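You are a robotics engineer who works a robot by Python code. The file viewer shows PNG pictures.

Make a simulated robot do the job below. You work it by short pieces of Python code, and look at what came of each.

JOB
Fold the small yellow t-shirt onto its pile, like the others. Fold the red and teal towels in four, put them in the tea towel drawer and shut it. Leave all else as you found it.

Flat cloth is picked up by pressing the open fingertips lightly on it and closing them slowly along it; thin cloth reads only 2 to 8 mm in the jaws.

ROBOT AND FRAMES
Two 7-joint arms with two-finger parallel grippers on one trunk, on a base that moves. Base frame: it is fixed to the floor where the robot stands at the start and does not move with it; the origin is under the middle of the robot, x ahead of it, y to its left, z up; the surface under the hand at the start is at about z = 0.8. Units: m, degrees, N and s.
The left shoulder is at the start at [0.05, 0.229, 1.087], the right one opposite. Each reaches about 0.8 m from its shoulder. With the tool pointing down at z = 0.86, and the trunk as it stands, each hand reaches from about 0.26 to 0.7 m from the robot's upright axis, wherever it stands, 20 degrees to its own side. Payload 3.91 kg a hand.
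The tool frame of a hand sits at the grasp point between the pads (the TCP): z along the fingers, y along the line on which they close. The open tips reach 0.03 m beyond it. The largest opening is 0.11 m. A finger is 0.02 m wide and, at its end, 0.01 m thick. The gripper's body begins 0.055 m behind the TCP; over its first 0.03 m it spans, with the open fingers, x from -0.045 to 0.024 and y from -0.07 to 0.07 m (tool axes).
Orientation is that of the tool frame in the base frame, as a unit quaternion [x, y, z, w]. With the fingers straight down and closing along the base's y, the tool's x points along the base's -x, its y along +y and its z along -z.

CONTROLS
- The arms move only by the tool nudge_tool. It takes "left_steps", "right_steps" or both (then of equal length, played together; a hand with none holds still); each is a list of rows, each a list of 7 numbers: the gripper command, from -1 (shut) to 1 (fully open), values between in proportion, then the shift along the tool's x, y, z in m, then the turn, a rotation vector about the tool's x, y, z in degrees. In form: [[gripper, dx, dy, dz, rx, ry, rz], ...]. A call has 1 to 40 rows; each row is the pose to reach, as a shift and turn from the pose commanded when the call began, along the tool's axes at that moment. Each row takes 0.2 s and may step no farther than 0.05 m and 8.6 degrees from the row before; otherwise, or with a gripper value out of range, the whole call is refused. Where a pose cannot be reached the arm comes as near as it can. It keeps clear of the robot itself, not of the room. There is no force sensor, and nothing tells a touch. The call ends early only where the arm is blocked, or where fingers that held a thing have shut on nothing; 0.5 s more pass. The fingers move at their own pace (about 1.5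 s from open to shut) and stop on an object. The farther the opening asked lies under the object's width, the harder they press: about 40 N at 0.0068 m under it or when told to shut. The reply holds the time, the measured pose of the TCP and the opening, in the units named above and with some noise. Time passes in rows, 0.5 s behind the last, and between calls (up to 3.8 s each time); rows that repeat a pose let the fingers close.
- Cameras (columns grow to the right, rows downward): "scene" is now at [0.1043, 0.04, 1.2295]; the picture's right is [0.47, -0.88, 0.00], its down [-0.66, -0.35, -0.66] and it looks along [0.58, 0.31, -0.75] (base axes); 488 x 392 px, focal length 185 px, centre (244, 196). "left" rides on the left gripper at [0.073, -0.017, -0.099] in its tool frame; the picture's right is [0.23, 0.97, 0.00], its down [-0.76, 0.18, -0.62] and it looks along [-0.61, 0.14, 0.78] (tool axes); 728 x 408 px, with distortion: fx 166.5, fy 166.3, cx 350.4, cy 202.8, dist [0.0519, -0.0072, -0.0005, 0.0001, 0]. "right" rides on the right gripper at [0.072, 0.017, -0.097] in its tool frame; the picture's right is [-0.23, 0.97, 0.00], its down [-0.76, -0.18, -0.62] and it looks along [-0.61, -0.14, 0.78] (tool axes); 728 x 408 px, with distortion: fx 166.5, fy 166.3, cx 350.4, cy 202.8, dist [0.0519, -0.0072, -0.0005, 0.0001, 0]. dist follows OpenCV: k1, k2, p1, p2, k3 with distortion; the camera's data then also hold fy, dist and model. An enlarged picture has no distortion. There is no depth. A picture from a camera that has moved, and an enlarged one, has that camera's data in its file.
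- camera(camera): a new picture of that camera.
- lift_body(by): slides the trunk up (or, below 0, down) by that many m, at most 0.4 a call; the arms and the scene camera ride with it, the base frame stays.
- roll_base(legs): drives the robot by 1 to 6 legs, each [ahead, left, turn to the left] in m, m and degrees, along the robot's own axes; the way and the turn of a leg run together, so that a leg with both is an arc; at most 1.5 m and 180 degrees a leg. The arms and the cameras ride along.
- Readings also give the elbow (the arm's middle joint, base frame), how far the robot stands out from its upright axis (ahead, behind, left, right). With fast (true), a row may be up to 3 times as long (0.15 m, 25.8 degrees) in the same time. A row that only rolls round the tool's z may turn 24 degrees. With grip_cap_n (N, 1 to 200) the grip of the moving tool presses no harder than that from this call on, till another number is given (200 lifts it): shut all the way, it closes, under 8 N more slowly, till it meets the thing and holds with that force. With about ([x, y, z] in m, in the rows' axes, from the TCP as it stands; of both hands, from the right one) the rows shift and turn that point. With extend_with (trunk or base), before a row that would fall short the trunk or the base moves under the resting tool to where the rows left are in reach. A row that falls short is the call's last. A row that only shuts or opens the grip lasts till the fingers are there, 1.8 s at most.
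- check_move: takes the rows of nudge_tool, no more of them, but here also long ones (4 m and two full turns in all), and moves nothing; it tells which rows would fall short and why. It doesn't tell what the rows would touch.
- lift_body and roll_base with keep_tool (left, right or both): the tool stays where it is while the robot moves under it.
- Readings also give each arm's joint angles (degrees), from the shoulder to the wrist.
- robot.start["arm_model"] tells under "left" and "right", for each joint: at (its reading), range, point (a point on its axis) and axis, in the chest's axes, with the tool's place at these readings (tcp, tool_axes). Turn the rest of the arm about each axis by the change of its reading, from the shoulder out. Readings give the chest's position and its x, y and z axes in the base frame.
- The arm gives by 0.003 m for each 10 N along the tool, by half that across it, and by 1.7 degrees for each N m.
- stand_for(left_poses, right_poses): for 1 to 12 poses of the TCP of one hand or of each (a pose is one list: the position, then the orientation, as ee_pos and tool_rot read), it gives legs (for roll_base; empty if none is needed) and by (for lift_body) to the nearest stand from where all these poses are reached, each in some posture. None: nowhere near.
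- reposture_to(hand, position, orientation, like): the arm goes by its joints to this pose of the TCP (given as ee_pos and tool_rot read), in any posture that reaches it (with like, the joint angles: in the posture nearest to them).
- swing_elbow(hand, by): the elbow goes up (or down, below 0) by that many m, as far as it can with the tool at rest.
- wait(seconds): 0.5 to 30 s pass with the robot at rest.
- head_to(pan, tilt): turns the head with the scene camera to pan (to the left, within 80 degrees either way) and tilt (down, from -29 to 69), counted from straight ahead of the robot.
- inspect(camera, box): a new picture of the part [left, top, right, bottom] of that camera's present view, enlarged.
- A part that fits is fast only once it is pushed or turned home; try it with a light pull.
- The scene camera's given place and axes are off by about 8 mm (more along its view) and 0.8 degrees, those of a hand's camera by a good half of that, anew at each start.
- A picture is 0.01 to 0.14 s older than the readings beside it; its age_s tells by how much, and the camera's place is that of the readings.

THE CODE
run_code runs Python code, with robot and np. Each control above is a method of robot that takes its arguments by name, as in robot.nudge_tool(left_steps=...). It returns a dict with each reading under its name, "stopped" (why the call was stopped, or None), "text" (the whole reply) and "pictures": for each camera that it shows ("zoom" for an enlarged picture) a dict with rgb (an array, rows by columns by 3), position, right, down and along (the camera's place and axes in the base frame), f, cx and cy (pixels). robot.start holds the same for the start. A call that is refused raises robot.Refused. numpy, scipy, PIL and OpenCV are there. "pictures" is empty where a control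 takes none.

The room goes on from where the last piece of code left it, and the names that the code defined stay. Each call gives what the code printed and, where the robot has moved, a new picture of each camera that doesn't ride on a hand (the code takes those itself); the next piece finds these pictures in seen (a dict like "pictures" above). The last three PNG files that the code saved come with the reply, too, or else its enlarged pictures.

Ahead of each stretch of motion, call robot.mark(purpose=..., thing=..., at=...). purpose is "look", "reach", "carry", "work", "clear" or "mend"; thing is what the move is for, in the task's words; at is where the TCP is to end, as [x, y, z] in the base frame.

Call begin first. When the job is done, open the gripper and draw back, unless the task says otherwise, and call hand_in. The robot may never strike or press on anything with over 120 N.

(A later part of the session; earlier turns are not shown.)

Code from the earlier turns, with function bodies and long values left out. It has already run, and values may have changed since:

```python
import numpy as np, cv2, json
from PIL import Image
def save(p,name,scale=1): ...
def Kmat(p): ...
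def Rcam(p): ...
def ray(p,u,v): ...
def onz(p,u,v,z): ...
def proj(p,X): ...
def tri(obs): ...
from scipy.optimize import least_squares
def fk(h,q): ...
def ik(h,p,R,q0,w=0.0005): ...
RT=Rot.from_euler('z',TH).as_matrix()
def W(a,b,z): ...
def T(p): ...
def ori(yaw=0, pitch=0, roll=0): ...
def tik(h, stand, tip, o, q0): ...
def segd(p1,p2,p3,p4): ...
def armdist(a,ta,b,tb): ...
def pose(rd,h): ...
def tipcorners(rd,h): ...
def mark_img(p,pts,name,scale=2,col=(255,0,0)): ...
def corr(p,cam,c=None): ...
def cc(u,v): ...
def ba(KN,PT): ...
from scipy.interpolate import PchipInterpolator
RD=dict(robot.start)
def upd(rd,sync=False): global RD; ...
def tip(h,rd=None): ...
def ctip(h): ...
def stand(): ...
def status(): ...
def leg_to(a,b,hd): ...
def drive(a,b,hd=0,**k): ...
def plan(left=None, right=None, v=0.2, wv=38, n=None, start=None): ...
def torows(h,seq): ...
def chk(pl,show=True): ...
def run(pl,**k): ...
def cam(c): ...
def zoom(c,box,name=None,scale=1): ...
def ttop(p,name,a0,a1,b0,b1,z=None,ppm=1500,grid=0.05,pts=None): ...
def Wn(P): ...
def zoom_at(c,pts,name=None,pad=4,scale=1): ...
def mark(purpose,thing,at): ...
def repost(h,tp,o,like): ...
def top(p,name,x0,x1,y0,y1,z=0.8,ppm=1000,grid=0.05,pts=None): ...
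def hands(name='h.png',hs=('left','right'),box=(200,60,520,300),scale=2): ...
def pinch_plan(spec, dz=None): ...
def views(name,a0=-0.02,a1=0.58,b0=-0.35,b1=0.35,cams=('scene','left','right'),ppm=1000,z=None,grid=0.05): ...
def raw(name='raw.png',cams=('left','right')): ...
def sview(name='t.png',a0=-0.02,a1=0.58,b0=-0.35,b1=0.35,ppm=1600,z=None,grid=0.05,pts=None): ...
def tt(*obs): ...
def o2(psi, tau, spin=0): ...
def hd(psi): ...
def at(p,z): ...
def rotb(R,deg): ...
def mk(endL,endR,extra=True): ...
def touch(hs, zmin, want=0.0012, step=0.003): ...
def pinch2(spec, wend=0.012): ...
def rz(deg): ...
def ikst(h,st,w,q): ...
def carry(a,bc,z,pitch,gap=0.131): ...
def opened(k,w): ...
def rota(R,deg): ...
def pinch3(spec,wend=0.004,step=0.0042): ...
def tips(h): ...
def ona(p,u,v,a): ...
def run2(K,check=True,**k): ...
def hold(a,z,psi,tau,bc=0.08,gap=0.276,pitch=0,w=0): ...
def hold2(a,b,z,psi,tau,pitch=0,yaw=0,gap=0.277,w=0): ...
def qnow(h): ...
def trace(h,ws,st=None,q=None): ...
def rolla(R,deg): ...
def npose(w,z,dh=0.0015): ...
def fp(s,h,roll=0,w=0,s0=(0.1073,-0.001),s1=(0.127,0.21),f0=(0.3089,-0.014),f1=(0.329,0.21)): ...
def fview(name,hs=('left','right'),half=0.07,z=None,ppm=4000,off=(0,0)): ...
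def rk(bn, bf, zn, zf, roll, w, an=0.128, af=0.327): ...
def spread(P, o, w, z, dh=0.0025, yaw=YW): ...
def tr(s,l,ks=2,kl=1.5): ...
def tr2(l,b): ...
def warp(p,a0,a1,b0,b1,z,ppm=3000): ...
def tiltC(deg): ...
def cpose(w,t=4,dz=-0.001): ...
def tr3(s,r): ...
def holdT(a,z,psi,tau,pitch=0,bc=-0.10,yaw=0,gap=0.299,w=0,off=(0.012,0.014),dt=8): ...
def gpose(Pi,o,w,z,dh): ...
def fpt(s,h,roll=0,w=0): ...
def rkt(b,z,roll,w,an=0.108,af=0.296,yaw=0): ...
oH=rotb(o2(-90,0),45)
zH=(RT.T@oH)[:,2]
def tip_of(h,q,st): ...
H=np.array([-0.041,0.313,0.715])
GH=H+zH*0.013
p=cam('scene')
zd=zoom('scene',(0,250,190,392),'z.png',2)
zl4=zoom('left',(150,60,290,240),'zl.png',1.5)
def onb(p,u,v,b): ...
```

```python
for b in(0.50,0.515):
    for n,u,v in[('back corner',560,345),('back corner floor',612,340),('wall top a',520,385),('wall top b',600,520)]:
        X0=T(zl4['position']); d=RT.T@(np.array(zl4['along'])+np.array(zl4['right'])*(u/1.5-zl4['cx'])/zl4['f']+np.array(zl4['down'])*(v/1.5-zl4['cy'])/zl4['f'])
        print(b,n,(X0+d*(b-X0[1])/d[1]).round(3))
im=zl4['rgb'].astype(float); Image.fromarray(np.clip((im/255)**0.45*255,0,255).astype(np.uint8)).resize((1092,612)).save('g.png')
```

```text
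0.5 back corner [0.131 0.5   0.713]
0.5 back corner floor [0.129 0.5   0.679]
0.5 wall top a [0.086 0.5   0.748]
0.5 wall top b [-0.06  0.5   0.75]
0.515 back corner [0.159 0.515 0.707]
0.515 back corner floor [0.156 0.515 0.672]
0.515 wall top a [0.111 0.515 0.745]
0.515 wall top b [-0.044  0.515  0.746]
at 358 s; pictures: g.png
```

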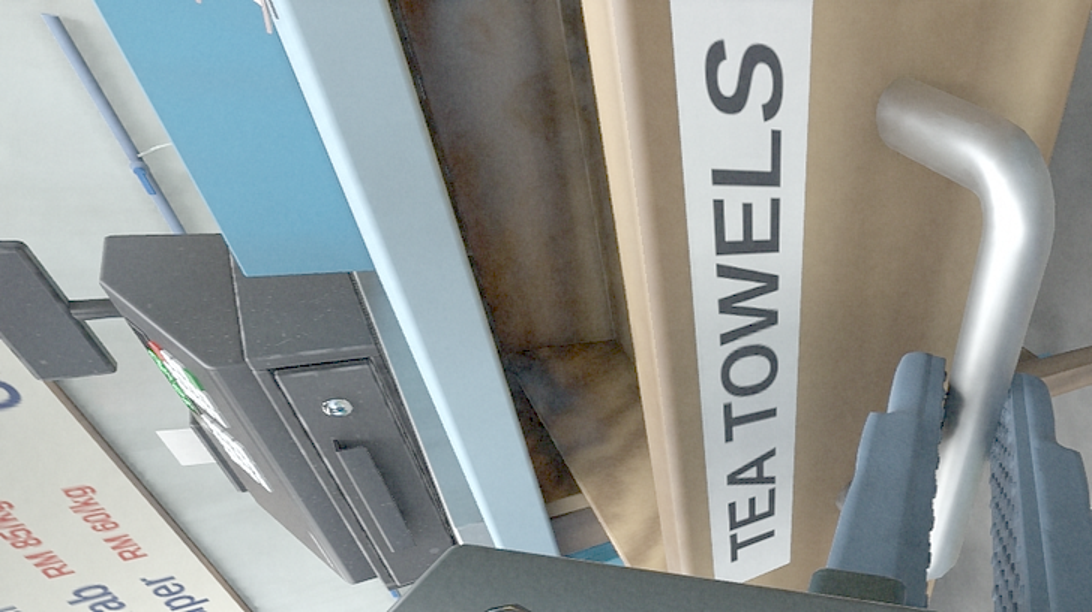

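```python
for d in(0.265,0.283,0.301):
    run(plan(left=[(GH+np.array([-d,0,0]),oH,0)],v=0.06))
    lag=tip('left')[0]-ctip('left')[0]; print(d,round(lag,4),tip('left').round(4),RD['left_gripper_width'])
    if lag>0.0115: break
status()
zd=zoom('scene',(0,250,190,392),'z.png',2)
```

```text
0.265 0.0072 [-0.2896  0.3133  0.7076] 0.0137
0.283 0.0074 [-0.3074  0.3132  0.7077] 0.0137
0.301 0.0068 [-0.326   0.3135  0.7078] 0.0137
t 360.7 stand [-0.261 -0.204  7.7    1.226]
left tip [-0.326   0.3135  0.7078] cmd [-0.3328  0.313   0.7058] rot err 1.5 w 0.0137 q [-7.7, 68.3, -122.1, 68.7, -84.4, -83.9, -91.7] elb [-0.3  0.3  1.1]
right tip [ 0.1413 -0.2938  0.9797] cmd [ 0.1406 -0.2936  0.98  ] rot err 0.1 w 0.0601 q [73.7, 62.9, -84.6, 136.3, -116.1, 64.5, 31.9] elb [ 0.01 -0.67  1.18]
at 361 s; pictures: scene, z.png
```

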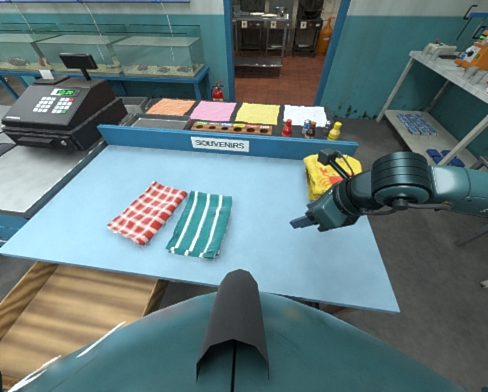

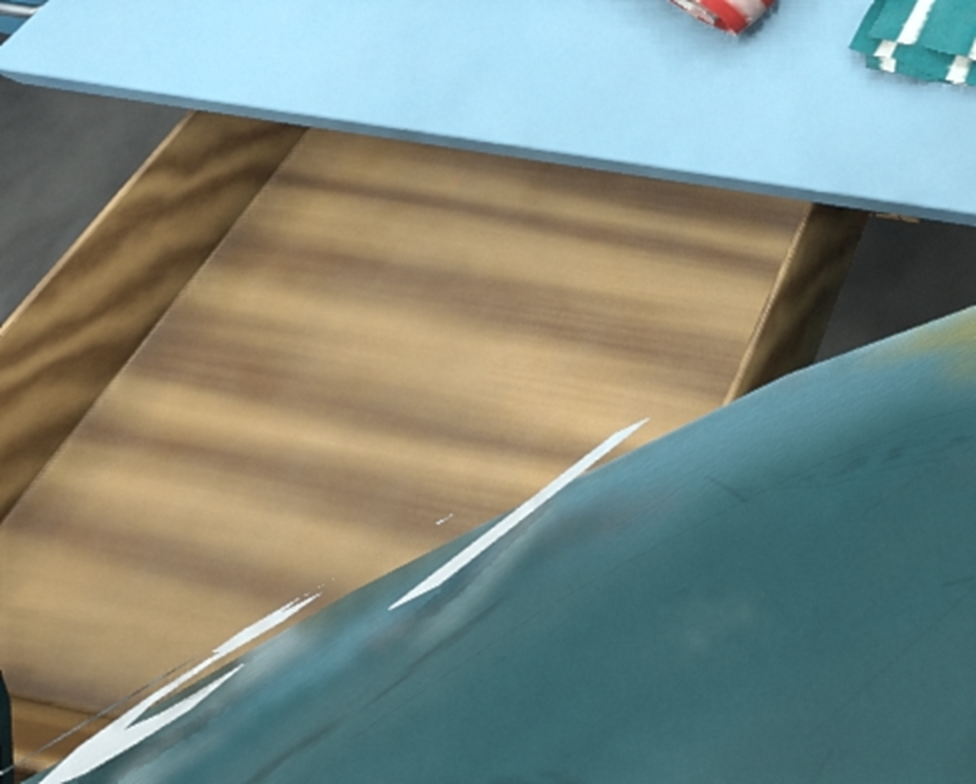

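```python
st=stand(); q0=np.array(RD['left_joint angles']); GO=tip('left').copy(); GO[2]=GH[2]; GO[1]=GH[1]; print(GO)
TAU=18
ret=[(GO,oH,0.034),(GO-zH*0.035,oH,0.04),((-0.33,0.31,0.86),rotb(o2(-85,3),35),0.048)]
for q,e in trace('left',ret,q=q0): print(q,round(e,4))
qr=q
hov=((0.20,0.145,0.86),o2(-15,TAU),0.05)
seq=[hov,((0.205,0.16,0.805),o2(-15,TAU),0),((0.10,0.2,0.81),o2(-50,TAU),0),((0.03,0.31,0.81),o2(-90,TAU),0),((-0.07,0.31,0.79),o2(-90,TAU),0),((-0.135,0.31,0.75),o2(-90,TAU),0),((-0.175,0.31,0.685),o2(-90,TAU),0),((-0.15,0.28,0.85),o2(-80,TAU),0),((0.19,-0.06,0.86),o2(0,TAU),0)]
for like in([55,60,-80,110,-110,65,20],[30,60,-60,110,-120,70,20]):
    out=trace('left',seq,q=like)
    for (q,e),k in zip(out,seq): print(k[0],q,round(e,4))
    qh=out[0][0]
    for s in np.linspace(0,1,9):
        t,Q=tip_of('left',qr+(qh-qr)*s,st); print('   ',round(s,2),t.round(3),Q[:,2].round(2))
```

```text
[-0.32598153  0.313       0.70580761]
[  -6.   70. -122.   71.  -85.  -82.  -93.] 0.0
[ -12.   72. -120.   73.  -87.  -85.  -94.] 0.0
[ -15.  103. -112.  104. -102.  -71.  -90.] 0.0
(0.2, 0.145, 0.86) [  58.   58.  -77.   98. -114.   61.   19.] 0.0
(0.205, 0.16, 0.805) [  53.   55.  -77.   90. -116.   55.   15.] 0.0
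(0.1, 0.2, 0.81) [ 47.  73. -77.  99. -96.  49. -36.] 0.0
(0.03, 0.31, 0.81) [  44.   79.  -74.   82.  -74.   63. -105.] 0.0
(-0.07, 0.31, 0.79) [  35.   91.  -81.   93.  -67.   48. -112.] 0.0
(-0.135, 0.31, 0.75) [  27.   92.  -88.   92.  -59.   36. -124.] 0.0
(-0.175, 0.31, 0.685) [  19.   84.  -90.   82.  -46.   29. -139.] 0.0
(-0.15, 0.28, 0.85) [  17.  112.  -77.  114.  -53.   32. -114.] 0.0
(0.19, -0.06, 0.86) [  59.   31.  -82.  104. -134.   81.   66.] 0.0
    0.0 [-0.329  0.309  0.858] [ 0.58 -0.05 -0.81]
    0.12 [-0.285  0.275  0.789] [ 0.54 -0.15 -0.83]
    0.25 [-0.225  0.242  0.738] [ 0.49 -0.24 -0.84]
    0.38 [-0.155  0.212  0.706] [ 0.44 -0.3  -0.85]
    0.5 [-0.078  0.187  0.695] [ 0.39 -0.32 -0.86]
    0.62 [0.001 0.168 0.705] [ 0.35 -0.32 -0.88]
    0.75 [0.076 0.155 0.736] [ 0.31 -0.27 -0.91]
    0.88 [0.144 0.146 0.787] [ 0.3  -0.19 -0.94]
    1.0 [0.2   0.141 0.857] [ 0.29 -0.09 -0.95]
(0.2, 0.145, 0.86) [  42.   55.  -55.   98. -120.   70.   14.] 0.0
(0.205, 0.16, 0.805) [  38.   51.  -55.   90. -123.   63.    9.] 0.0
(0.1, 0.2, 0.81) [  29.   71.  -55.   99. -100.   55.  -37.] 0.0
(0.03, 0.31, 0.81) [  25.   77.  -51.   82.  -80.   67. -104.] 0.0
(-0.07, 0.31, 0.79) [  14.   91.  -61.   93.  -66.   48. -113.] 0.0
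(-0.135, 0.31, 0.75) [   8.   92.  -69.   92.  -57.   36. -125.] 0.0
(-0.175, 0.31, 0.685) [   2.   84.  -71.   82.  -50.   30. -136.] 0.0
(-0.15, 0.28, 0.85) [  10.  113.  -72.  114.  -49.   30. -118.] 0.0
(0.19, -0.06, 0.86) [  72.   31.  -97.  104.   53.  -72. -107.] 0.0001
    0.0 [-0.329  0.309  0.858] [ 0.58 -0.05 -0.81]
    0.12 [-0.281  0.27   0.786] [ 0.53 -0.17 -0.83]
    0.25 [-0.219  0.234  0.733] [ 0.48 -0.26 -0.84]
    0.38 [-0.146  0.203  0.701] [ 0.43 -0.32 -0.85]
    0.5 [-0.068  0.179  0.692] [ 0.38 -0.33 -0.87]
    0.62 [0.011 0.163 0.704] [ 0.34 -0.3  -0.89]
    0.75 [0.085 0.154 0.737] [ 0.32 -0.24 -0.92]
    0.88 [0.148 0.15  0.789] [ 0.3  -0.17 -0.94]
    1.0 [0.197 0.15  0.857] [ 0.29 -0.08 -0.95]
at 361 s; pictures: none, as the robot has not moved
```

```python
hov=((0.198,0.143,0.85),o2(-15,TAU),0.05)
cands={
'A':[(GO-zH*0.035,oH,0.04),((-0.31,0.31,0.82),rotb(o2(-90,5),30),0.048),((-0.12,0.29,0.86),rotb(o2(-85,15),5),0.05),((0.08,0.21,0.875),o2(-50,TAU),0.05),hov],
'B':[(GO-zH*0.035,oH,0.04),((-0.31,0.31,0.82),rotb(o2(-90,0),25),0.048),((-0.14,0.30,0.85),rotb(o2(-88,8),0),0.05),((0.07,0.22,0.875),o2(-55,TAU),0.05),hov],
'C':[(GO-zH*0.035,oH,0.04),((-0.31,0.31,0.82),rotb(o2(-90,15),28),0.048),((-0.14,0.30,0.85),rotb(o2(-88,25),3),0.05),((0.07,0.22,0.875),o2(-55,22),0.05),hov]}
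PL={}
for n,c in cands.items():
    p_=plan(left=c,v=[0.1,0.2,0.22,0.22,0.2],start={'left':(GO,oH,0.034)}); PL[n]=p_
    print(n); r=chk(p_)
    q=q0.copy(); tr_=[]
    for tc,R_,w_ in p_['left']:
        q,e=ikst('left',st,(T(tc+0.03*R_[:,2]),R_),q); tr_.append(q[4:].round().astype(int).tolist())
    print(tr_)
```

```text
A
20 rows: left hand would fall short: row 18, 19, 20 (row 18: joint 2, 5 at its end (1 is at the shoulder); short by 0.028 m and 7.0 degrees; another posture of the arm reaches the last pose; with extend_with the robot looks for a place from which the rows are in reach)
[[-85, -84, -93], [-86, -85, -94], [-92, -78, -95], [-101, -65, -95], [-110, -50, -90], [-117, -38, -81], [-125, -26, -66], [-132, -21, -49], [-136, -21, -32], [-137, -25, -18], [-138, -24, -5], [-137, -23, 8], [-135, -22, 20], [-139, -19, 36], [-149, -16, 57], [-162, -12, 78], [-162, -8, 87], [-162, -4, 94], [-76, 14, 14], [-87, 14, 34]]
B
22 rows: left hand would fall short: row 20, 21, 22 (row 20: joint 2, 5 at its end (1 is at the shoulder); short by 0.027 m and 7.0 degrees; another posture of the arm reaches the last pose; with extend_with the robot looks for a place from which the rows are in reach)
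[[-85, -84, -93], [-86, -85, -94], [-90, -75, -97], [-96, -60, -99], [-99, -44, -99], [-102, -30, -95], [-107, -16, -85], [-112, -10, -69], [-117, -12, -51], [-120, -20, -33], [-122, -24, -20], [-127, -24, -6], [-135, -23, 11], [-141, -22, 26], [-146, -21, 40], [-149, -20, 50], [-156, -16, 66], [-162, -12, 80], [-162, -8, 88], [-162, -4, 95], [-75, 13, 14], [-87, 14, 34]]
C
22 rows: left hand would fall short: row 20, 21, 22 (row 20: joint 2, 5 at its end (1 is at the shoulder); short by 0.01 m and 2.0 degrees; another posture of the arm reaches the last pose; with extend_with the robot looks for a place from which the rows are in reach)
[[-85, -84, -93], [-86, -85, -94], [-96, -77, -92], [-111, -63, -86], [-126, -52, -73], [-136, -43, -60], [-146, -36, -45], [-156, -33, -27], [-161, -34, -12], [-161, -37, -2], [-161, -36, 7], [-161, -33, 17], [-160, -30, 26], [-159, -27, 36], [-159, -23, 46], [-158, -20, 54], [-152, -17, 60], [-149, -14, 67], [-162, -9, 88], [-162, -4, 95], [-75, 13, 14], [-87, 14, 34]]
at 361 s; pictures: scene
```

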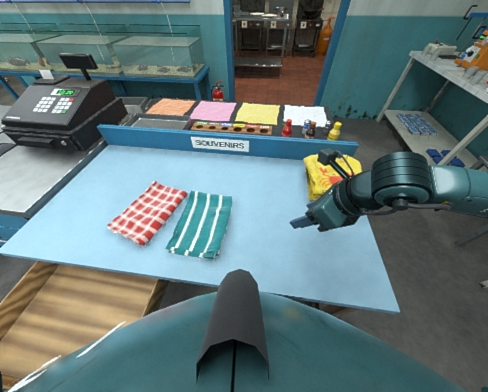

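```python
def solve4(h,st,tp,wr,q):
    q=np.array(q,float); f=lambda x:np.r_[tip_of(h,np.r_[x,wr],st)[0]-tp,0.0003*np.radians(x-q[:4])]
    s=least_squares(f,q[:4]); qq=np.r_[s.x,wr]; return qq
def jpath(h,st,keys,q,ns):
    # keys: (tip,(j5,j6,j7),opening); returns waypoints
    P=np.array([k[0] for k in keys],float); Wr=np.array([k[1] for k in keys],float); G=[k[2] for k in keys]; t=np.r_[0,np.cumsum(ns)]; out=[]
    for i in range(1,t[-1]+1):
        q=solve4(h,st,PchipInterpolator(t,P)(i),PchipInterpolator(t,Wr)(i),q); tp,Q=tip_of(h,q,st); out.append((tp,RT@Q,float(np.interp(i,t,G))))
    return out,q
qa,_=ikst('left',st,(GO-zH*0.035,oH,0),q0)
keys=[(GO-zH*0.035,qa[4:],0.04),((-0.31,0.31,0.82),(-88,-58,-92),0.048),((-0.15,0.30,0.85),(-86,0,-80),0.05),((-0.02,0.265,0.87),(-88,38,-55),0.05)]
wp,qe=jpath('left',st,keys,qa,[3,6,4]); print(qe.round())
for w_ in wp: print(w_[0].round(3),(RT.T@w_[1])[:,2].round(2),(RT.T@w_[1])[:,0].round(2))
c=[(GO-zH*0.035,oH,0.04)]+wp+[hov]
p_=plan(left=c,n=[2]+[1]*len(wp)+[7],start={'left':(GO,oH,0.034)}); r=chk(p_)
```

```text
[ 34. 102. -72. 117. -88.  38. -55.]
[-0.34   0.312  0.769] [ 0.63  0.07 -0.77] [ 0.15 -0.99  0.04]
[-0.326  0.311  0.801] [ 0.56  0.09 -0.82] [ 0.24 -0.97  0.05]
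[-0.31  0.31  0.82] [ 0.5   0.1  -0.86] [ 0.28 -0.96  0.06]
[-0.29   0.309  0.828] [ 0.46  0.08 -0.88] [ 0.31 -0.95  0.07]
[-0.266  0.308  0.834] [ 0.42  0.06 -0.9 ] [ 0.32 -0.94  0.09]
[-0.239  0.306  0.838] [ 0.4   0.04 -0.92] [ 0.33 -0.94  0.1 ]
[-0.21   0.305  0.842] [ 0.38  0.01 -0.93] [ 0.33 -0.94  0.13]
[-0.18   0.303  0.846] [ 0.35 -0.02 -0.94] [ 0.33 -0.93  0.15]
[-0.15  0.3   0.85] [ 0.33 -0.05 -0.94] [ 0.33 -0.93  0.17]
[-0.12   0.295  0.855] [ 0.31 -0.08 -0.95] [ 0.34 -0.92  0.19]
[-0.088  0.287  0.86 ] [ 0.28 -0.11 -0.95] [ 0.37 -0.9   0.22]
[-0.054  0.276  0.865] [ 0.25 -0.14 -0.96] [ 0.42 -0.88  0.24]
[-0.02   0.265  0.87 ] [ 0.22 -0.17 -0.96] [ 0.48 -0.84  0.26]
23 rows: left hand would fall short: row 22, 23 (row 22: joint 2, 5 at its end (1 is at the shoulder); short by 0.038 m and 6.0 degrees; another posture of the arm reaches the last pose; with extend_with the robot looks for a place from which the rows are in reach)
at 361 s; pictures: scene
```

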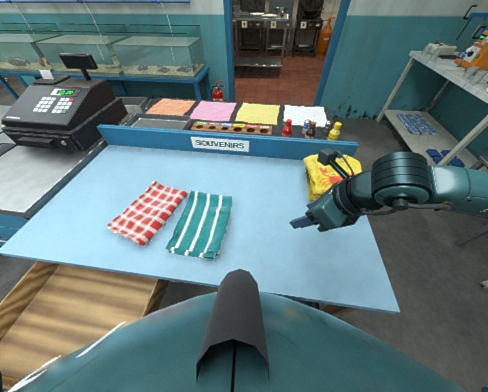

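```python
mark('clear','tea towel drawer, let go of the handle',(-0.18,0.30,0.89))
c=[(GO,oH,0.03),(GO-zH*0.035,oH,0.04),((-0.31,0.31,0.825),wp[2][1],0.048),((-0.18,0.30,0.89),wp[8][1],0.05)]
p_=plan(left=c,n=[2,2,3,4]); r=chk(p_)
if 'every row' in r['text']: run(p_)
status()
st=stand(); q0=np.array(RD['left_joint angles'])
for tgt in[((0.198,0.143,0.87),o2(-15,TAU),0.05),((0.10,0.2,0.89),o2(-40,TAU),0.05)]:
    qh,e=ikst('left',st,tgt,np.array([50,65,-70,105,-110,60,10.])); print(qh.round(),e)
    for s in np.linspace(0,1,7):
        t,Q=tip_of('left',q0+(qh-q0)*s,st); print('   ',round(s,2),t.round(3),Q[:,2].round(2))
raw(cams=('left',))
zdr=zoom_at('left',[(a,b,z) for a in(-0.3,0.05) for b in(0.08,0.53) for z in(0.68,0.77)],'zl.png',scale=1.5)
```

```text
11 rows: every row is in reach
t 363.7 stand [-0.261 -0.204  7.7    1.226]
left tip [-0.1804  0.2993  0.8898] cmd [-0.18  0.3   0.89] rot err 0.2 w 0.0487 q [-8.2, 127.5, -81.0, 126.4, -102.6, -20.4, -58.8] elb [-0.25  0.29  1.4 ]
right tip [ 0.1406 -0.2933  0.98  ] cmd [ 0.1406 -0.2936  0.98  ] rot err 0.0 w 0.0601 q [73.7, 62.9, -84.6, 136.3, -116.1, 64.5, 31.9] elb [ 0.01 -0.67  1.18]
[  53.   58.  -69.  100. -116.   65.   18.] 1.177891825024893e-07
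    0.0 [-0.184  0.301  0.89 ] [ 0.33 -0.05 -0.94]
    0.17 [-0.15   0.286  0.842] [ 0.31 -0.11 -0.94]
    0.33 [-0.097  0.266  0.807] [ 0.3  -0.14 -0.94]
    0.5 [-0.029  0.241  0.788] [ 0.29 -0.16 -0.94]
    0.67 [0.048 0.213 0.791] [ 0.29 -0.16 -0.95]
    0.83 [0.127 0.18  0.819] [ 0.29 -0.13 -0.95]
    1.0 [0.198 0.143 0.87 ] [ 0.3  -0.08 -0.95]
[ 49.  80. -69. 110. -97.  57. -20.] 3.1115943170058327e-07
    0.0 [-0.184  0.301  0.89 ] [ 0.33 -0.05 -0.94]
    0.17 [-0.153  0.294  0.859] [ 0.32 -0.07 -0.95]
    0.33 [-0.111  0.282  0.837] [ 0.3  -0.1  -0.95]
    0.5 [-0.06   0.266  0.828] [ 0.29 -0.13 -0.95]
    0.67 [-0.006  0.247  0.833] [ 0.28 -0.16 -0.95]
    0.83 [0.049 0.224 0.854] [ 0.26 -0.19 -0.95]
    1.0 [0.1  0.2  0.89] [ 0.24 -0.2  -0.95]
at 364 s; pictures: scene, raw.png, zl.png
```

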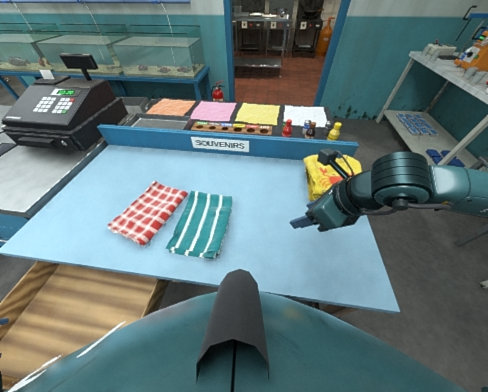

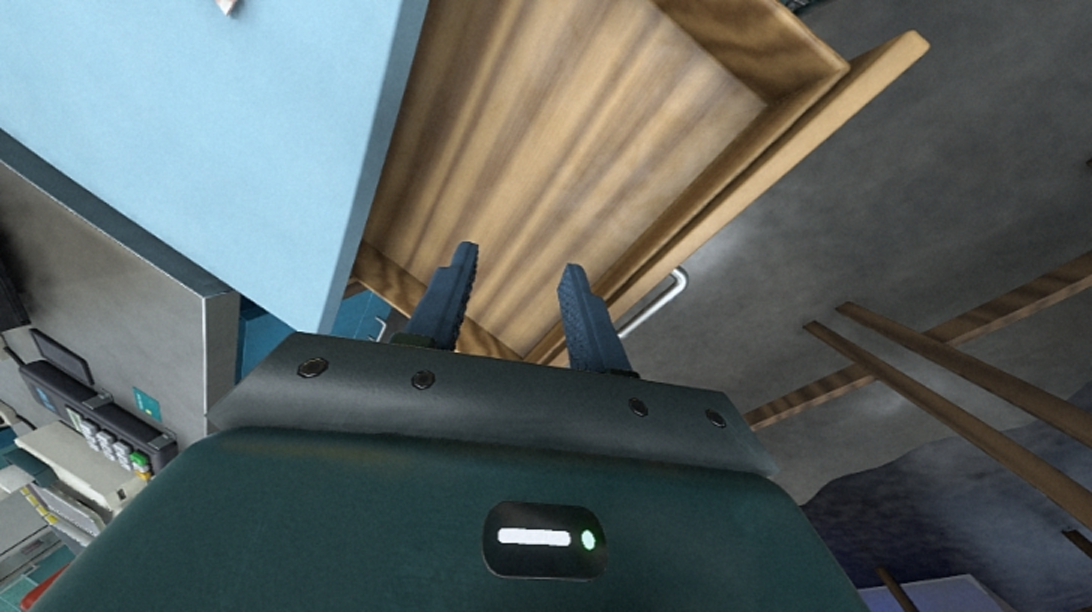

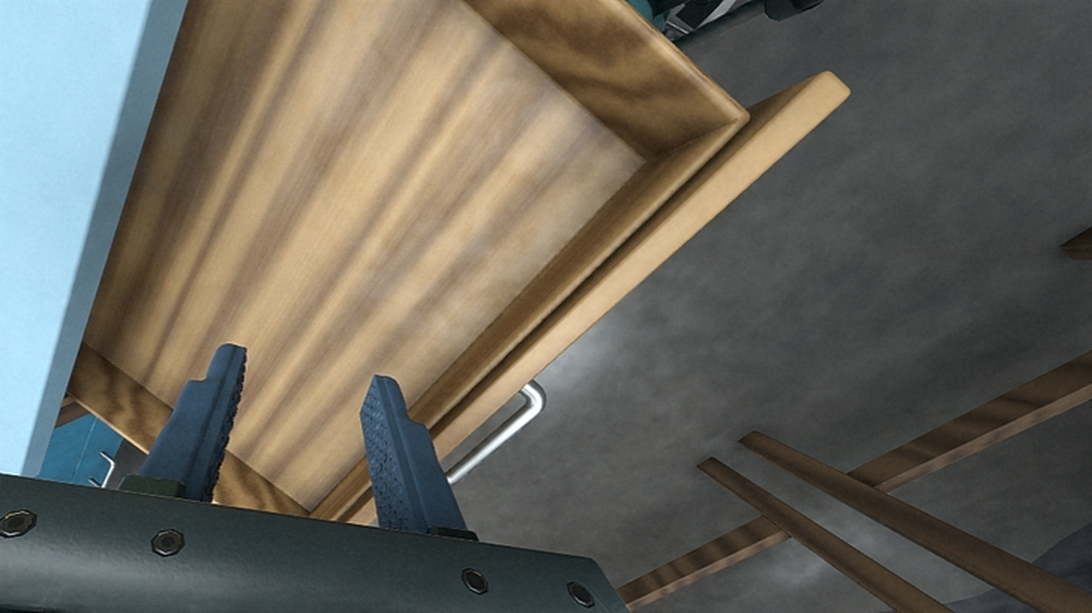

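```python
for n,u,v,zs_ in[('floor corner R',645,160,(0.665,0.675,0.685)),('wall top in R',738,121,(0.74,0.748,0.756)),('floor corner L',312,515,(0.665,0.675,0.685)),('panel corner',850,92,(0.76,0.77))]:
    print(n,[T(onz(zdr,u/1.5,v/1.5,z)).round(3).tolist() for z in zs_])
zd=zoom('scene',(0,250,190,392),'z.png',2)
print(tt((zdr,312/1.5,515/1.5),(zd,-110/2,680/2)))
for tgt in[((0.06,0.22,0.90),o2(-48,TAU),0.05),((0.02,0.235,0.90),o2(-55,TAU),0.05)]:
  for like in([50,75,-70,110,-100,55,-25.],[20,90,-55,115,-95,55,-30.]):
    qh,e=ikst('left',st,tgt,np.array(like)); print(qh.round(),e,[tip_of('left',q0+(qh-q0)*s,st)[0][2].round(3) for s in np.linspace(0,1,7)])
```

```text
floor corner R [[-0.27, 0.103, 0.665], [-0.268, 0.107, 0.675], [-0.266, 0.111, 0.685]]
wall top in R [[-0.274, 0.1, 0.74], [-0.271, 0.104, 0.748], [-0.269, 0.108, 0.756]]
floor corner L [[-0.278, 0.53, 0.665], [-0.276, 0.522, 0.675], [-0.273, 0.514, 0.685]]
panel corner [[-0.294, 0.082, 0.76], [-0.29, 0.088, 0.77]]
(array([-0.2782,  0.5452,  0.6407]), [0.0066, 0.0066])
[ 47.  88. -69. 113. -89.  55. -35.] 2.676091207821413e-07 [np.float64(0.89), np.float64(0.865), np.float64(0.848), np.float64(0.842), np.float64(0.848), np.float64(0.868), np.float64(0.9)]
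[ 27.  88. -48. 113. -90.  56. -35.] 8.540322547482918e-08 [np.float64(0.89), np.float64(0.863), np.float64(0.847), np.float64(0.843), np.float64(0.851), np.float64(0.87), np.float64(0.9)]
[ 47.  95. -73. 115. -83.  52. -49.] 4.888293410097828e-07 [np.float64(0.89), np.float64(0.869), np.float64(0.856), np.float64(0.85), np.float64(0.856), np.float64(0.872), np.float64(0.9)]
[ 24.  97. -51. 115. -81.  50. -49.] 8.687845963441378e-07 [np.float64(0.89), np.float64(0.869), np.float64(0.856), np.float64(0.853), np.float64(0.859), np.float64(0.875), np.float64(0.9)]
at 364 s; pictures: z.png
```

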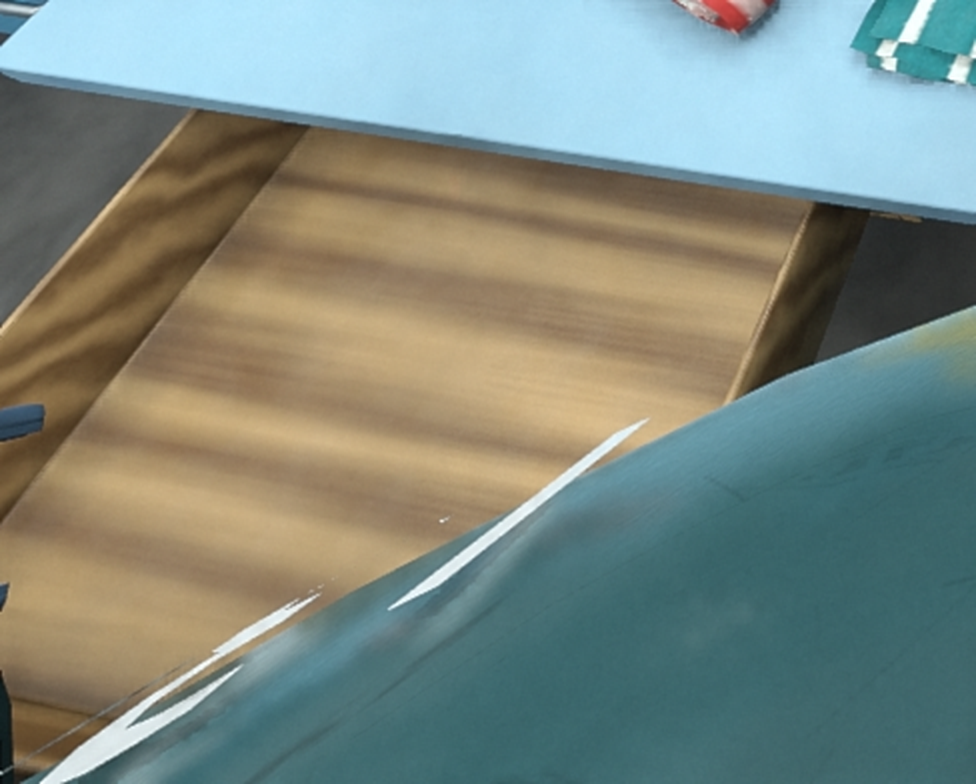

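```python
mark('reach','red towel, its folded edge',(0.205,0.14,0.803))
tgt=((0.02,0.235,0.90),o2(-55,TAU),0.05)
qh,e=ikst('left',st,tgt,np.array([35,95,-60,115,-82,51,-49.]))
rd=repost('left',tgt[0],tgt[1],qh)
def straddle(Pi,yaw,w,z,dh,tau=TAU):
    d=np.array([-np.sin(np.radians(yaw)),np.cos(np.radians(yaw)),0]); t=np.degrees(np.arcsin(dh/(max(w,0.0125)+0.01)))
    R=rz(yaw)@rolla(o2(0,tau),t); c=np.array([Pi[0],Pi[1],z])-d*max(w,0.007)/2
    return (c,R,w)
YR=-14.7; dR=np.array([0.254,0.967]); PiR=np.array([0.203,0.127])+dR*0.036
L=[((0.15,0.16,0.875),o2(-25,TAU),0.048),straddle(PiR,YR,0.048,0.835,0.0048)]
pl=plan(left=L,v=[0.2,0.15]); r=chk(pl)
if 'every row' in r['text']: run(pl)
status()
fview('f.png',hs=('left',),half=0.09,ppm=4000,z=0.808)
raw(cams=('left',))
```

```text
7 rows: every row is in reach
t 367.9 stand [-0.261 -0.204  7.7    1.226]
left tip [0.2058 0.1386 0.835 ] cmd [0.2061 0.1386 0.835 ] rot err 0.3 w 0.0487 q [42.4, 52.0, -59.5, 97.7, -128.5, 69.0, 18.6] elb [-0.13  0.28  1.08]
right tip [ 0.1406 -0.2933  0.98  ] cmd [ 0.1406 -0.2936  0.98  ] rot err 0.0 w 0.0601 q [73.7, 62.9, -84.7, 136.3, -116.1, 64.5, 31.9] elb [ 0.01 -0.67  1.18]
at 368 s; pictures: scene, f.png, raw.png
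```

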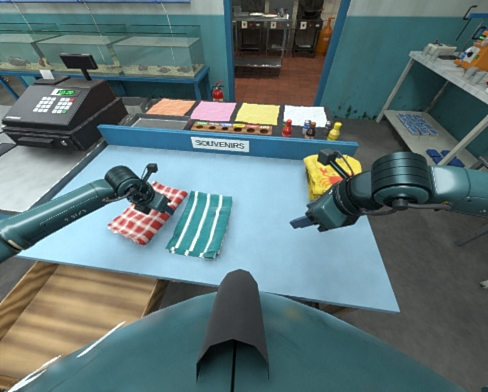

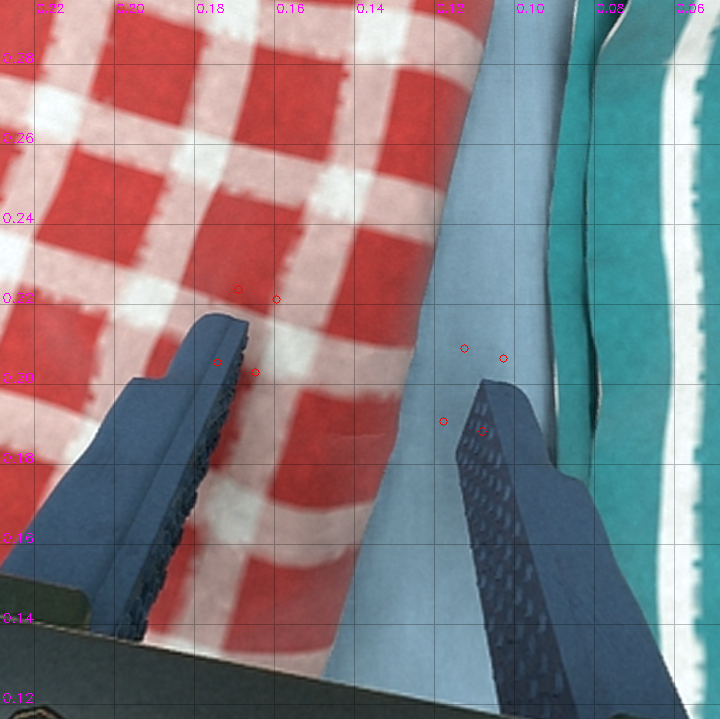

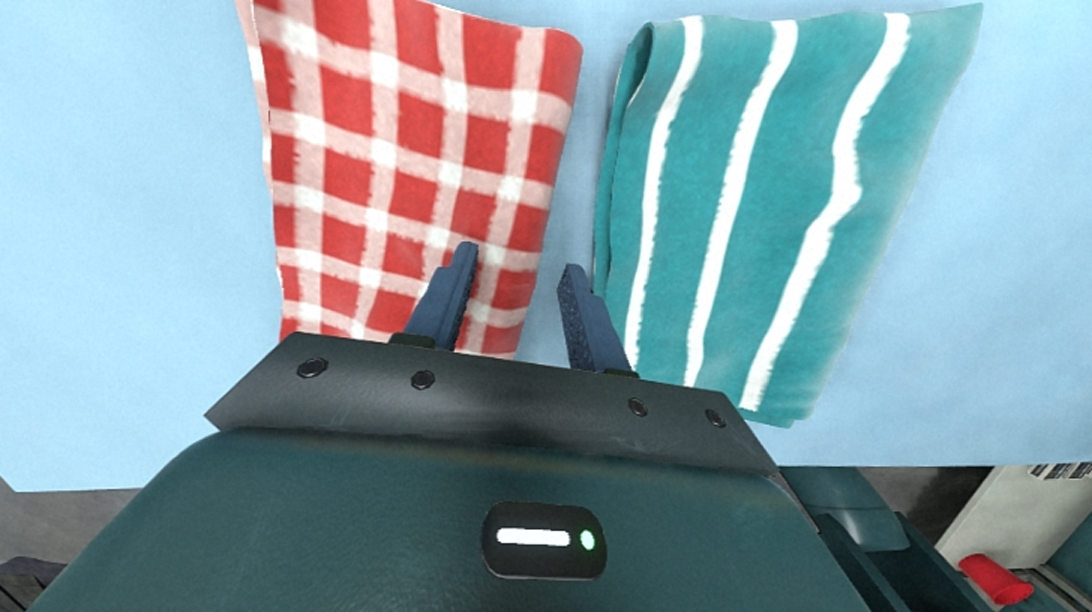

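```python
PiR=PiR+dR*0.001
L=[straddle(PiR,YR,0.05,0.813,0.0048),straddle(PiR,YR,0.05,0.8028,0.0048)]
run(plan(left=L,n=[2,2])); status()
ws=[0.046,0.042,0.038,0.034,0.030,0.026,0.021,0.0165,0.0125]
L=[straddle(PiR,YR,w,0.8028,np.interp(w,[0.0125,0.05],[0.003,0.0048])) for w in ws]+[straddle(PiR,YR,0,0.8035,0.003)]*3
run(plan(left=L,n=[1]*12)); status()
hands('h.png',hs=('left',),box=(230,20,470,220))
zs=zoom_at('scene',[(a,b,0.81) for a in(0.05,0.38) for b in(0.05,0.35)],'z.png',scale=2)
```

```text
t 369.2 stand [-0.261 -0.204  7.7    1.227]
left tip [0.2056 0.1388 0.8051] cmd [0.2061 0.1386 0.8028] rot err 0.1 w 0.0485 q [40.2, 50.3, -60.5, 94.0, -130.2, 65.1, 17.6] elb [-0.13  0.27  1.07]
right tip [ 0.1404 -0.2936  0.9801] cmd [ 0.1406 -0.2936  0.98  ] rot err 0.2 w 0.0601 q [73.7, 62.9, -84.7, 136.3, -116.2, 64.5, 31.9] elb [ 0.01 -0.67  1.18]
t 371.7 stand [-0.261 -0.204  7.7    1.226]
left tip [0.2111 0.1586 0.8072] cmd [0.2115 0.1594 0.8035] rot err 0.3 w 0.0069 q [40.6, 51.1, -60.7, 93.0, -132.2, 64.7, 16.6] elb [-0.13  0.28  1.07]
right tip [ 0.1404 -0.2939  0.9803] cmd [ 0.1406 -0.2936  0.98  ] rot err 0.2 w 0.0601 q [73.7, 62.9, -84.7, 136.3, -116.1, 64.5, 31.9] elb [ 0.01 -0.67  1.18]
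at 372 s; pictures: scene, h.png, z.png
```

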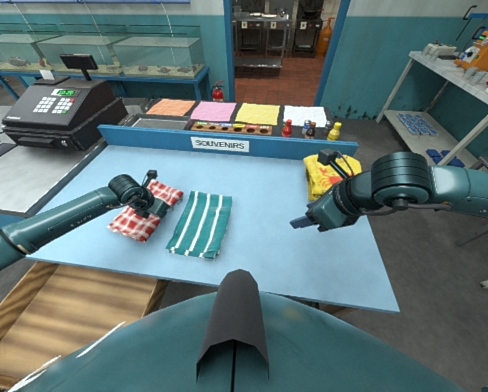

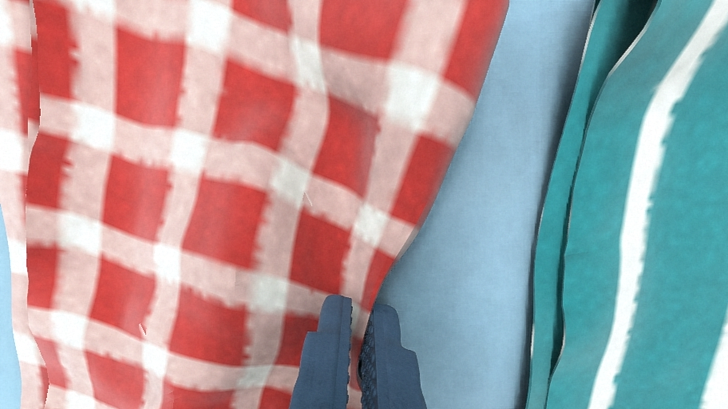

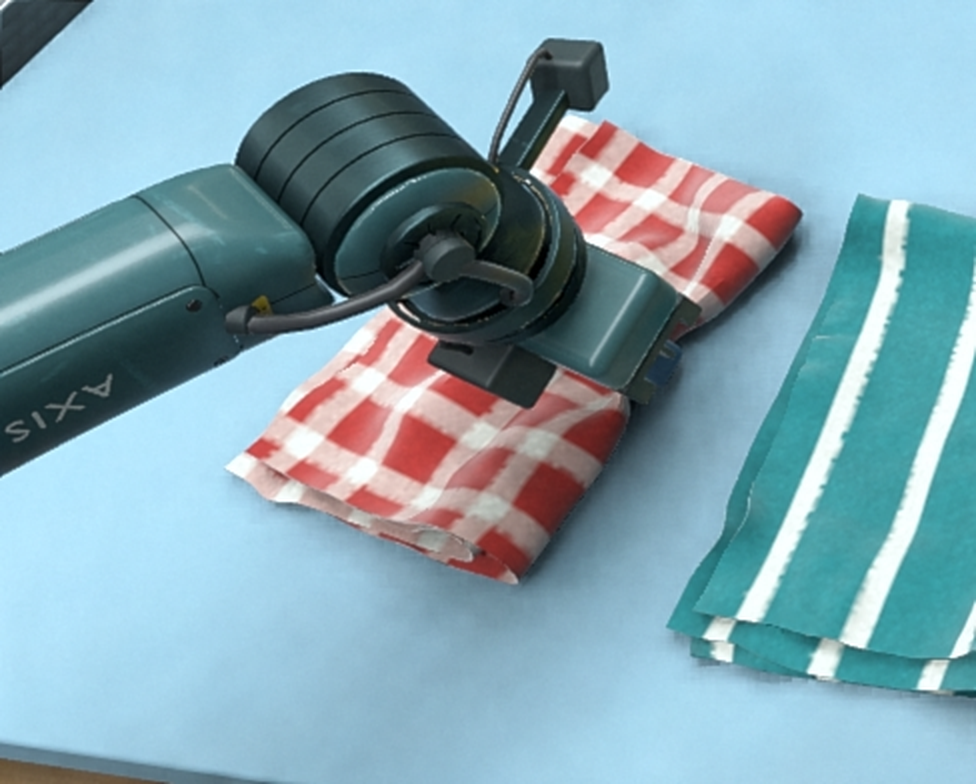

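```python
def oS(yaw,t,tau=TAU): return rz(yaw)@rolla(o2(0,tau),t)
def arc(p0,p1,y0,y1,n,z,t):
    p0=np.array(p0[:2]); p1=np.array(p1[:2]); th=np.radians(y1-y0); R2=lambda x:np.array([[np.cos(x),-np.sin(x)],[np.sin(x),np.cos(x)]])
    P=np.linalg.solve(np.eye(2)-R2(th),p1-R2(th)@p0)
    return [(np.r_[P+R2(th*s)@(p0-P),z],oS(y0+(y1-y0)*s,t),0) for s in np.linspace(0,1,n+1)[1:]],P
p0=ctip('left')
A1,P=arc(p0,(0.035,0.31),YR,-90,6,0.812,7.7); print(P,[a[0].round(3).tolist() for a in A1])
IN=[((-0.06,0.31,0.80),oS(-90,6),0),((-0.125,0.31,0.755),oS(-90,3),0),((-0.165,0.31,0.69),oS(-90,0),0)]
mark('carry','red towel, into the tea towel drawer',(-0.165,0.31,0.685))
r=chk(plan(left=A1+IN,v=0.1))
pl=plan(left=A1,v=0.09,wv=28); r=chk(pl)
if 'every row' in r['text']: run(pl)
status()
zs=zoom_at('scene',[(a,b,0.81) for a in(-0.05,0.3) for b in(0.1,0.5)],'z.png',scale=2)
raw(cams=('left',))
```

```text
[0.22086183 0.34909149] [[0.171, 0.166, 0.812], [0.132, 0.181, 0.812], [0.098, 0.205, 0.812], [0.069, 0.235, 0.812], [0.048, 0.271, 0.812], [0.035, 0.31, 0.812]]
31 rows: every row is in reach
18 rows: every row is in reach
t 375.9 stand [-0.261 -0.204  7.7    1.226]
left tip [0.0347 0.3097 0.8124] cmd [0.035 0.31  0.812] rot err 0.5 w 0.0029 q [28.8, 82.6, -61.0, 85.7, -71.4, 53.9, -109.5] elb [-0.24  0.34  1.18]
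right tip [ 0.1408 -0.2936  0.9801] cmd [ 0.1406 -0.2936  0.98  ] rot err 0.0 w 0.0601 q [73.7, 62.9, -84.7, 136.3, -116.1, 64.5, 31.9] elb [ 0.01 -0.67  1.18]
at 376 s; pictures: scene, z.png, raw.png
```

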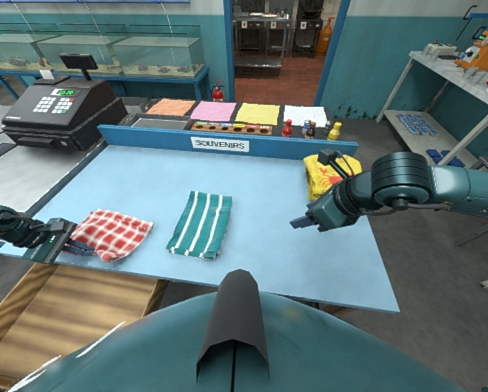

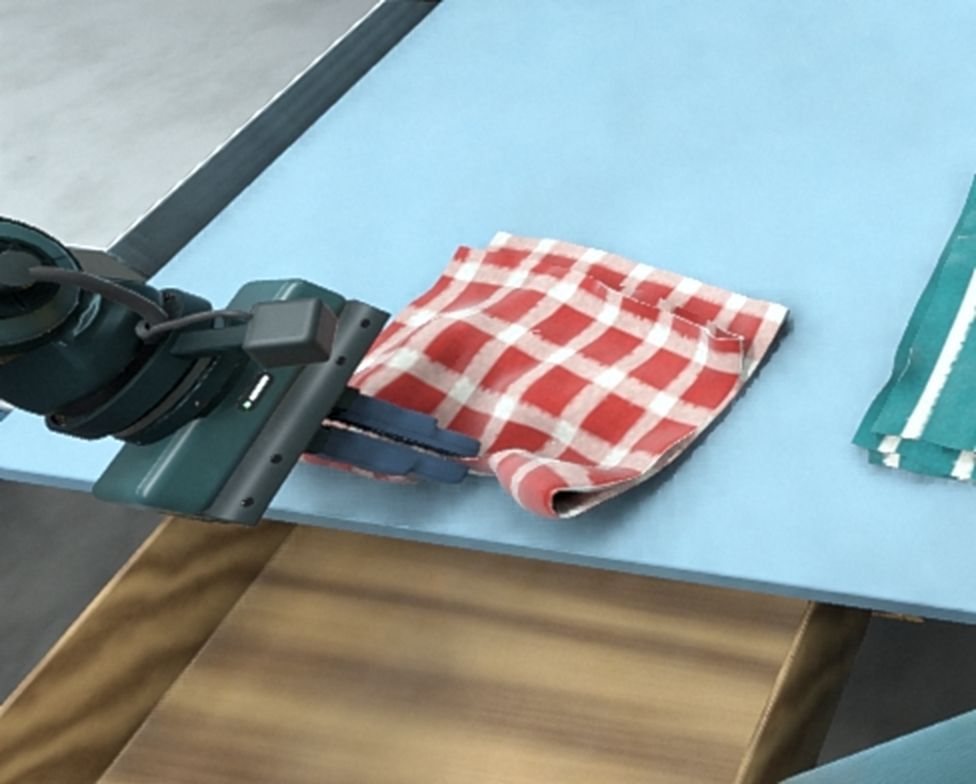

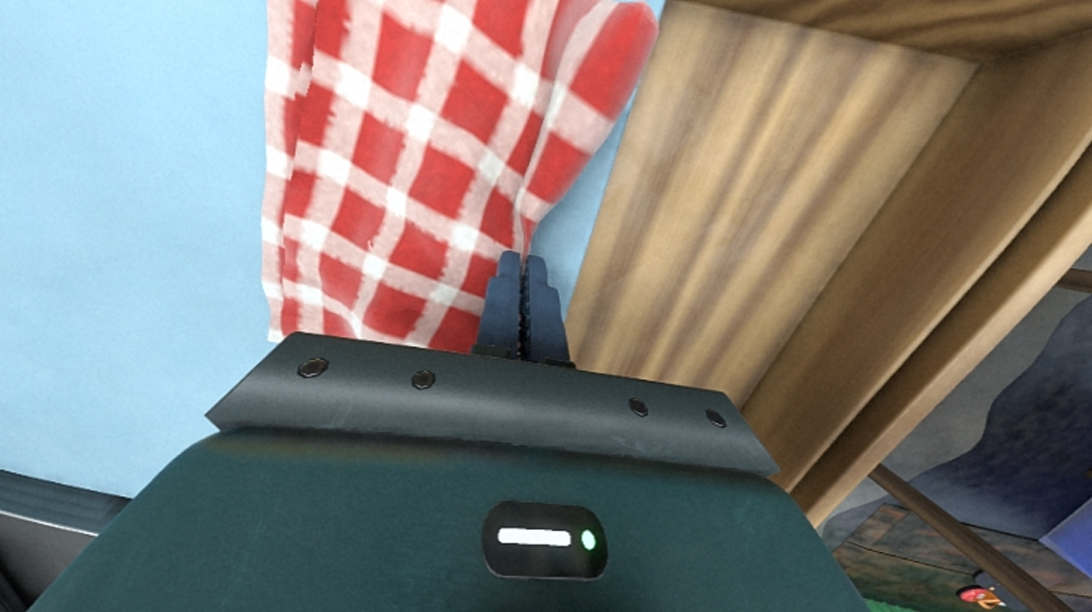

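```python
ps=sview('t.png',a0=-0.06,a1=0.28,b0=0.1,b1=0.52,ppm=2200,z=0.808)
zl=zoom_at('left',[(a,b,0.81) for a in(-0.02,0.2) for b in(0.16,0.34)],'zl.png',scale=1.5)
```

```text
at 376 s; pictures: t.png, zl.png
```

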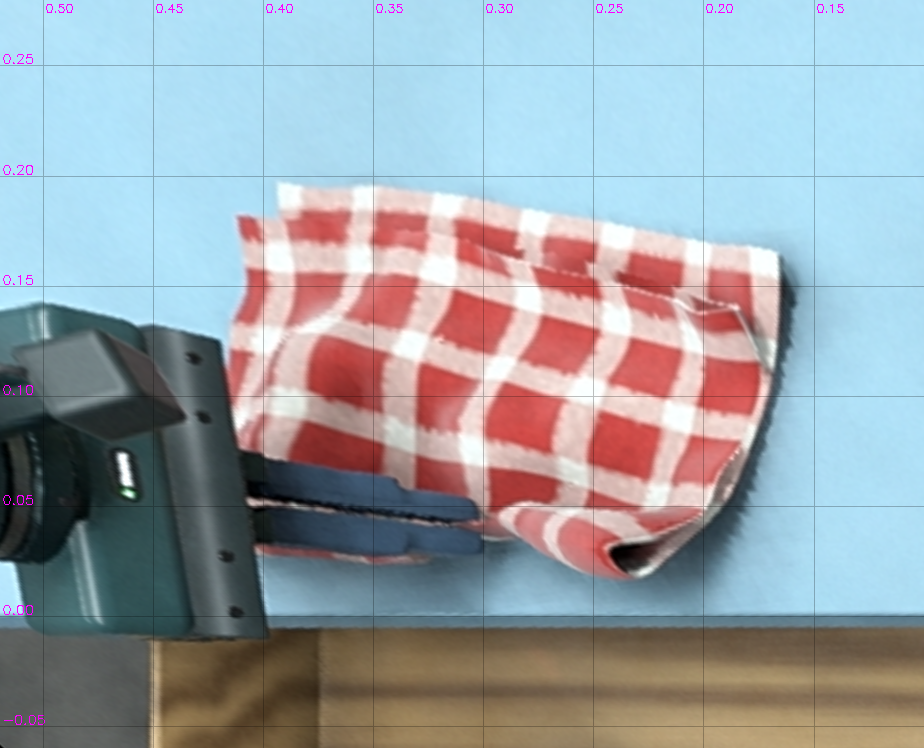

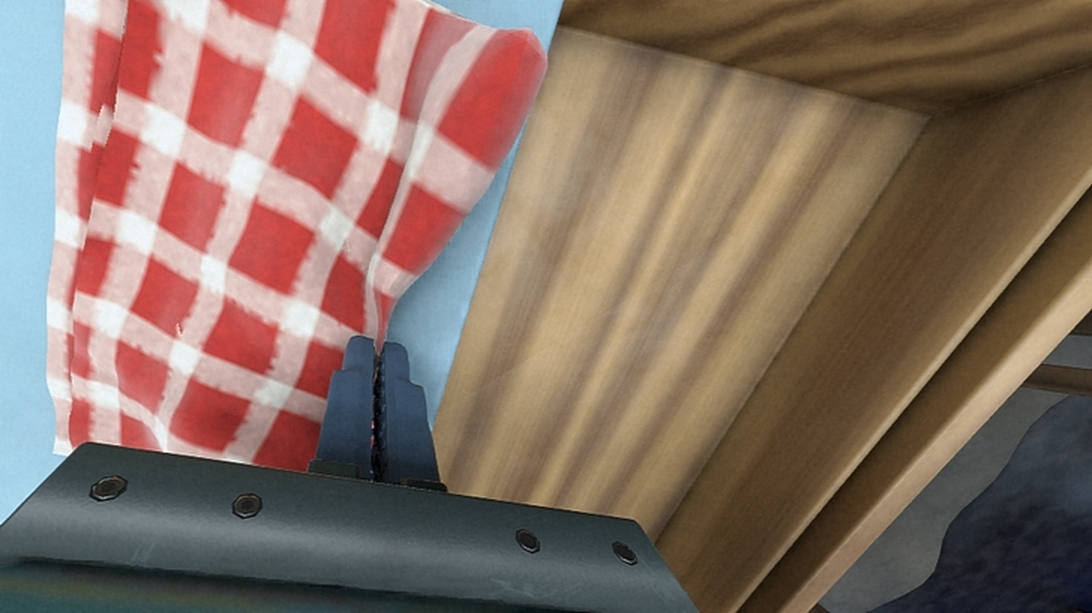

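```python
IN=[((-0.06,0.31,0.805),oS(-90,6),0),((-0.125,0.31,0.758),oS(-90,4),0),((-0.15,0.31,0.728),oS(-90,2),0),((-0.168,0.31,0.70),oS(-90,0),0)]
pl=plan(left=IN,v=[0.11,0.1,0.07,0.07]); r=chk(pl)
if 'every row' in r['text']: run(pl)
status()
zd=zoom('scene',(0,250,190,392),'z.png',2)
raw(cams=('left',))
```

```text
16 rows: every row is in reach
t 380.3 stand [-0.261 -0.204  7.7    1.227]
left tip [-0.1675  0.3102  0.7004] cmd [-0.168  0.31   0.7  ] rot err 0.2 w 0.0029 q [10.7, 86.5, -79.7, 84.8, -48.9, 30.2, -136.5] elb [-0.27  0.34  1.19]
right tip [ 0.1408 -0.2934  0.9801] cmd [ 0.1406 -0.2936  0.98  ] rot err 0.0 w 0.0601 q [73.7, 62.9, -84.7, 136.3, -116.1, 64.5, 31.9] elb [ 0.01 -0.67  1.18]
at 380 s; pictures: scene, z.png, raw.png
```

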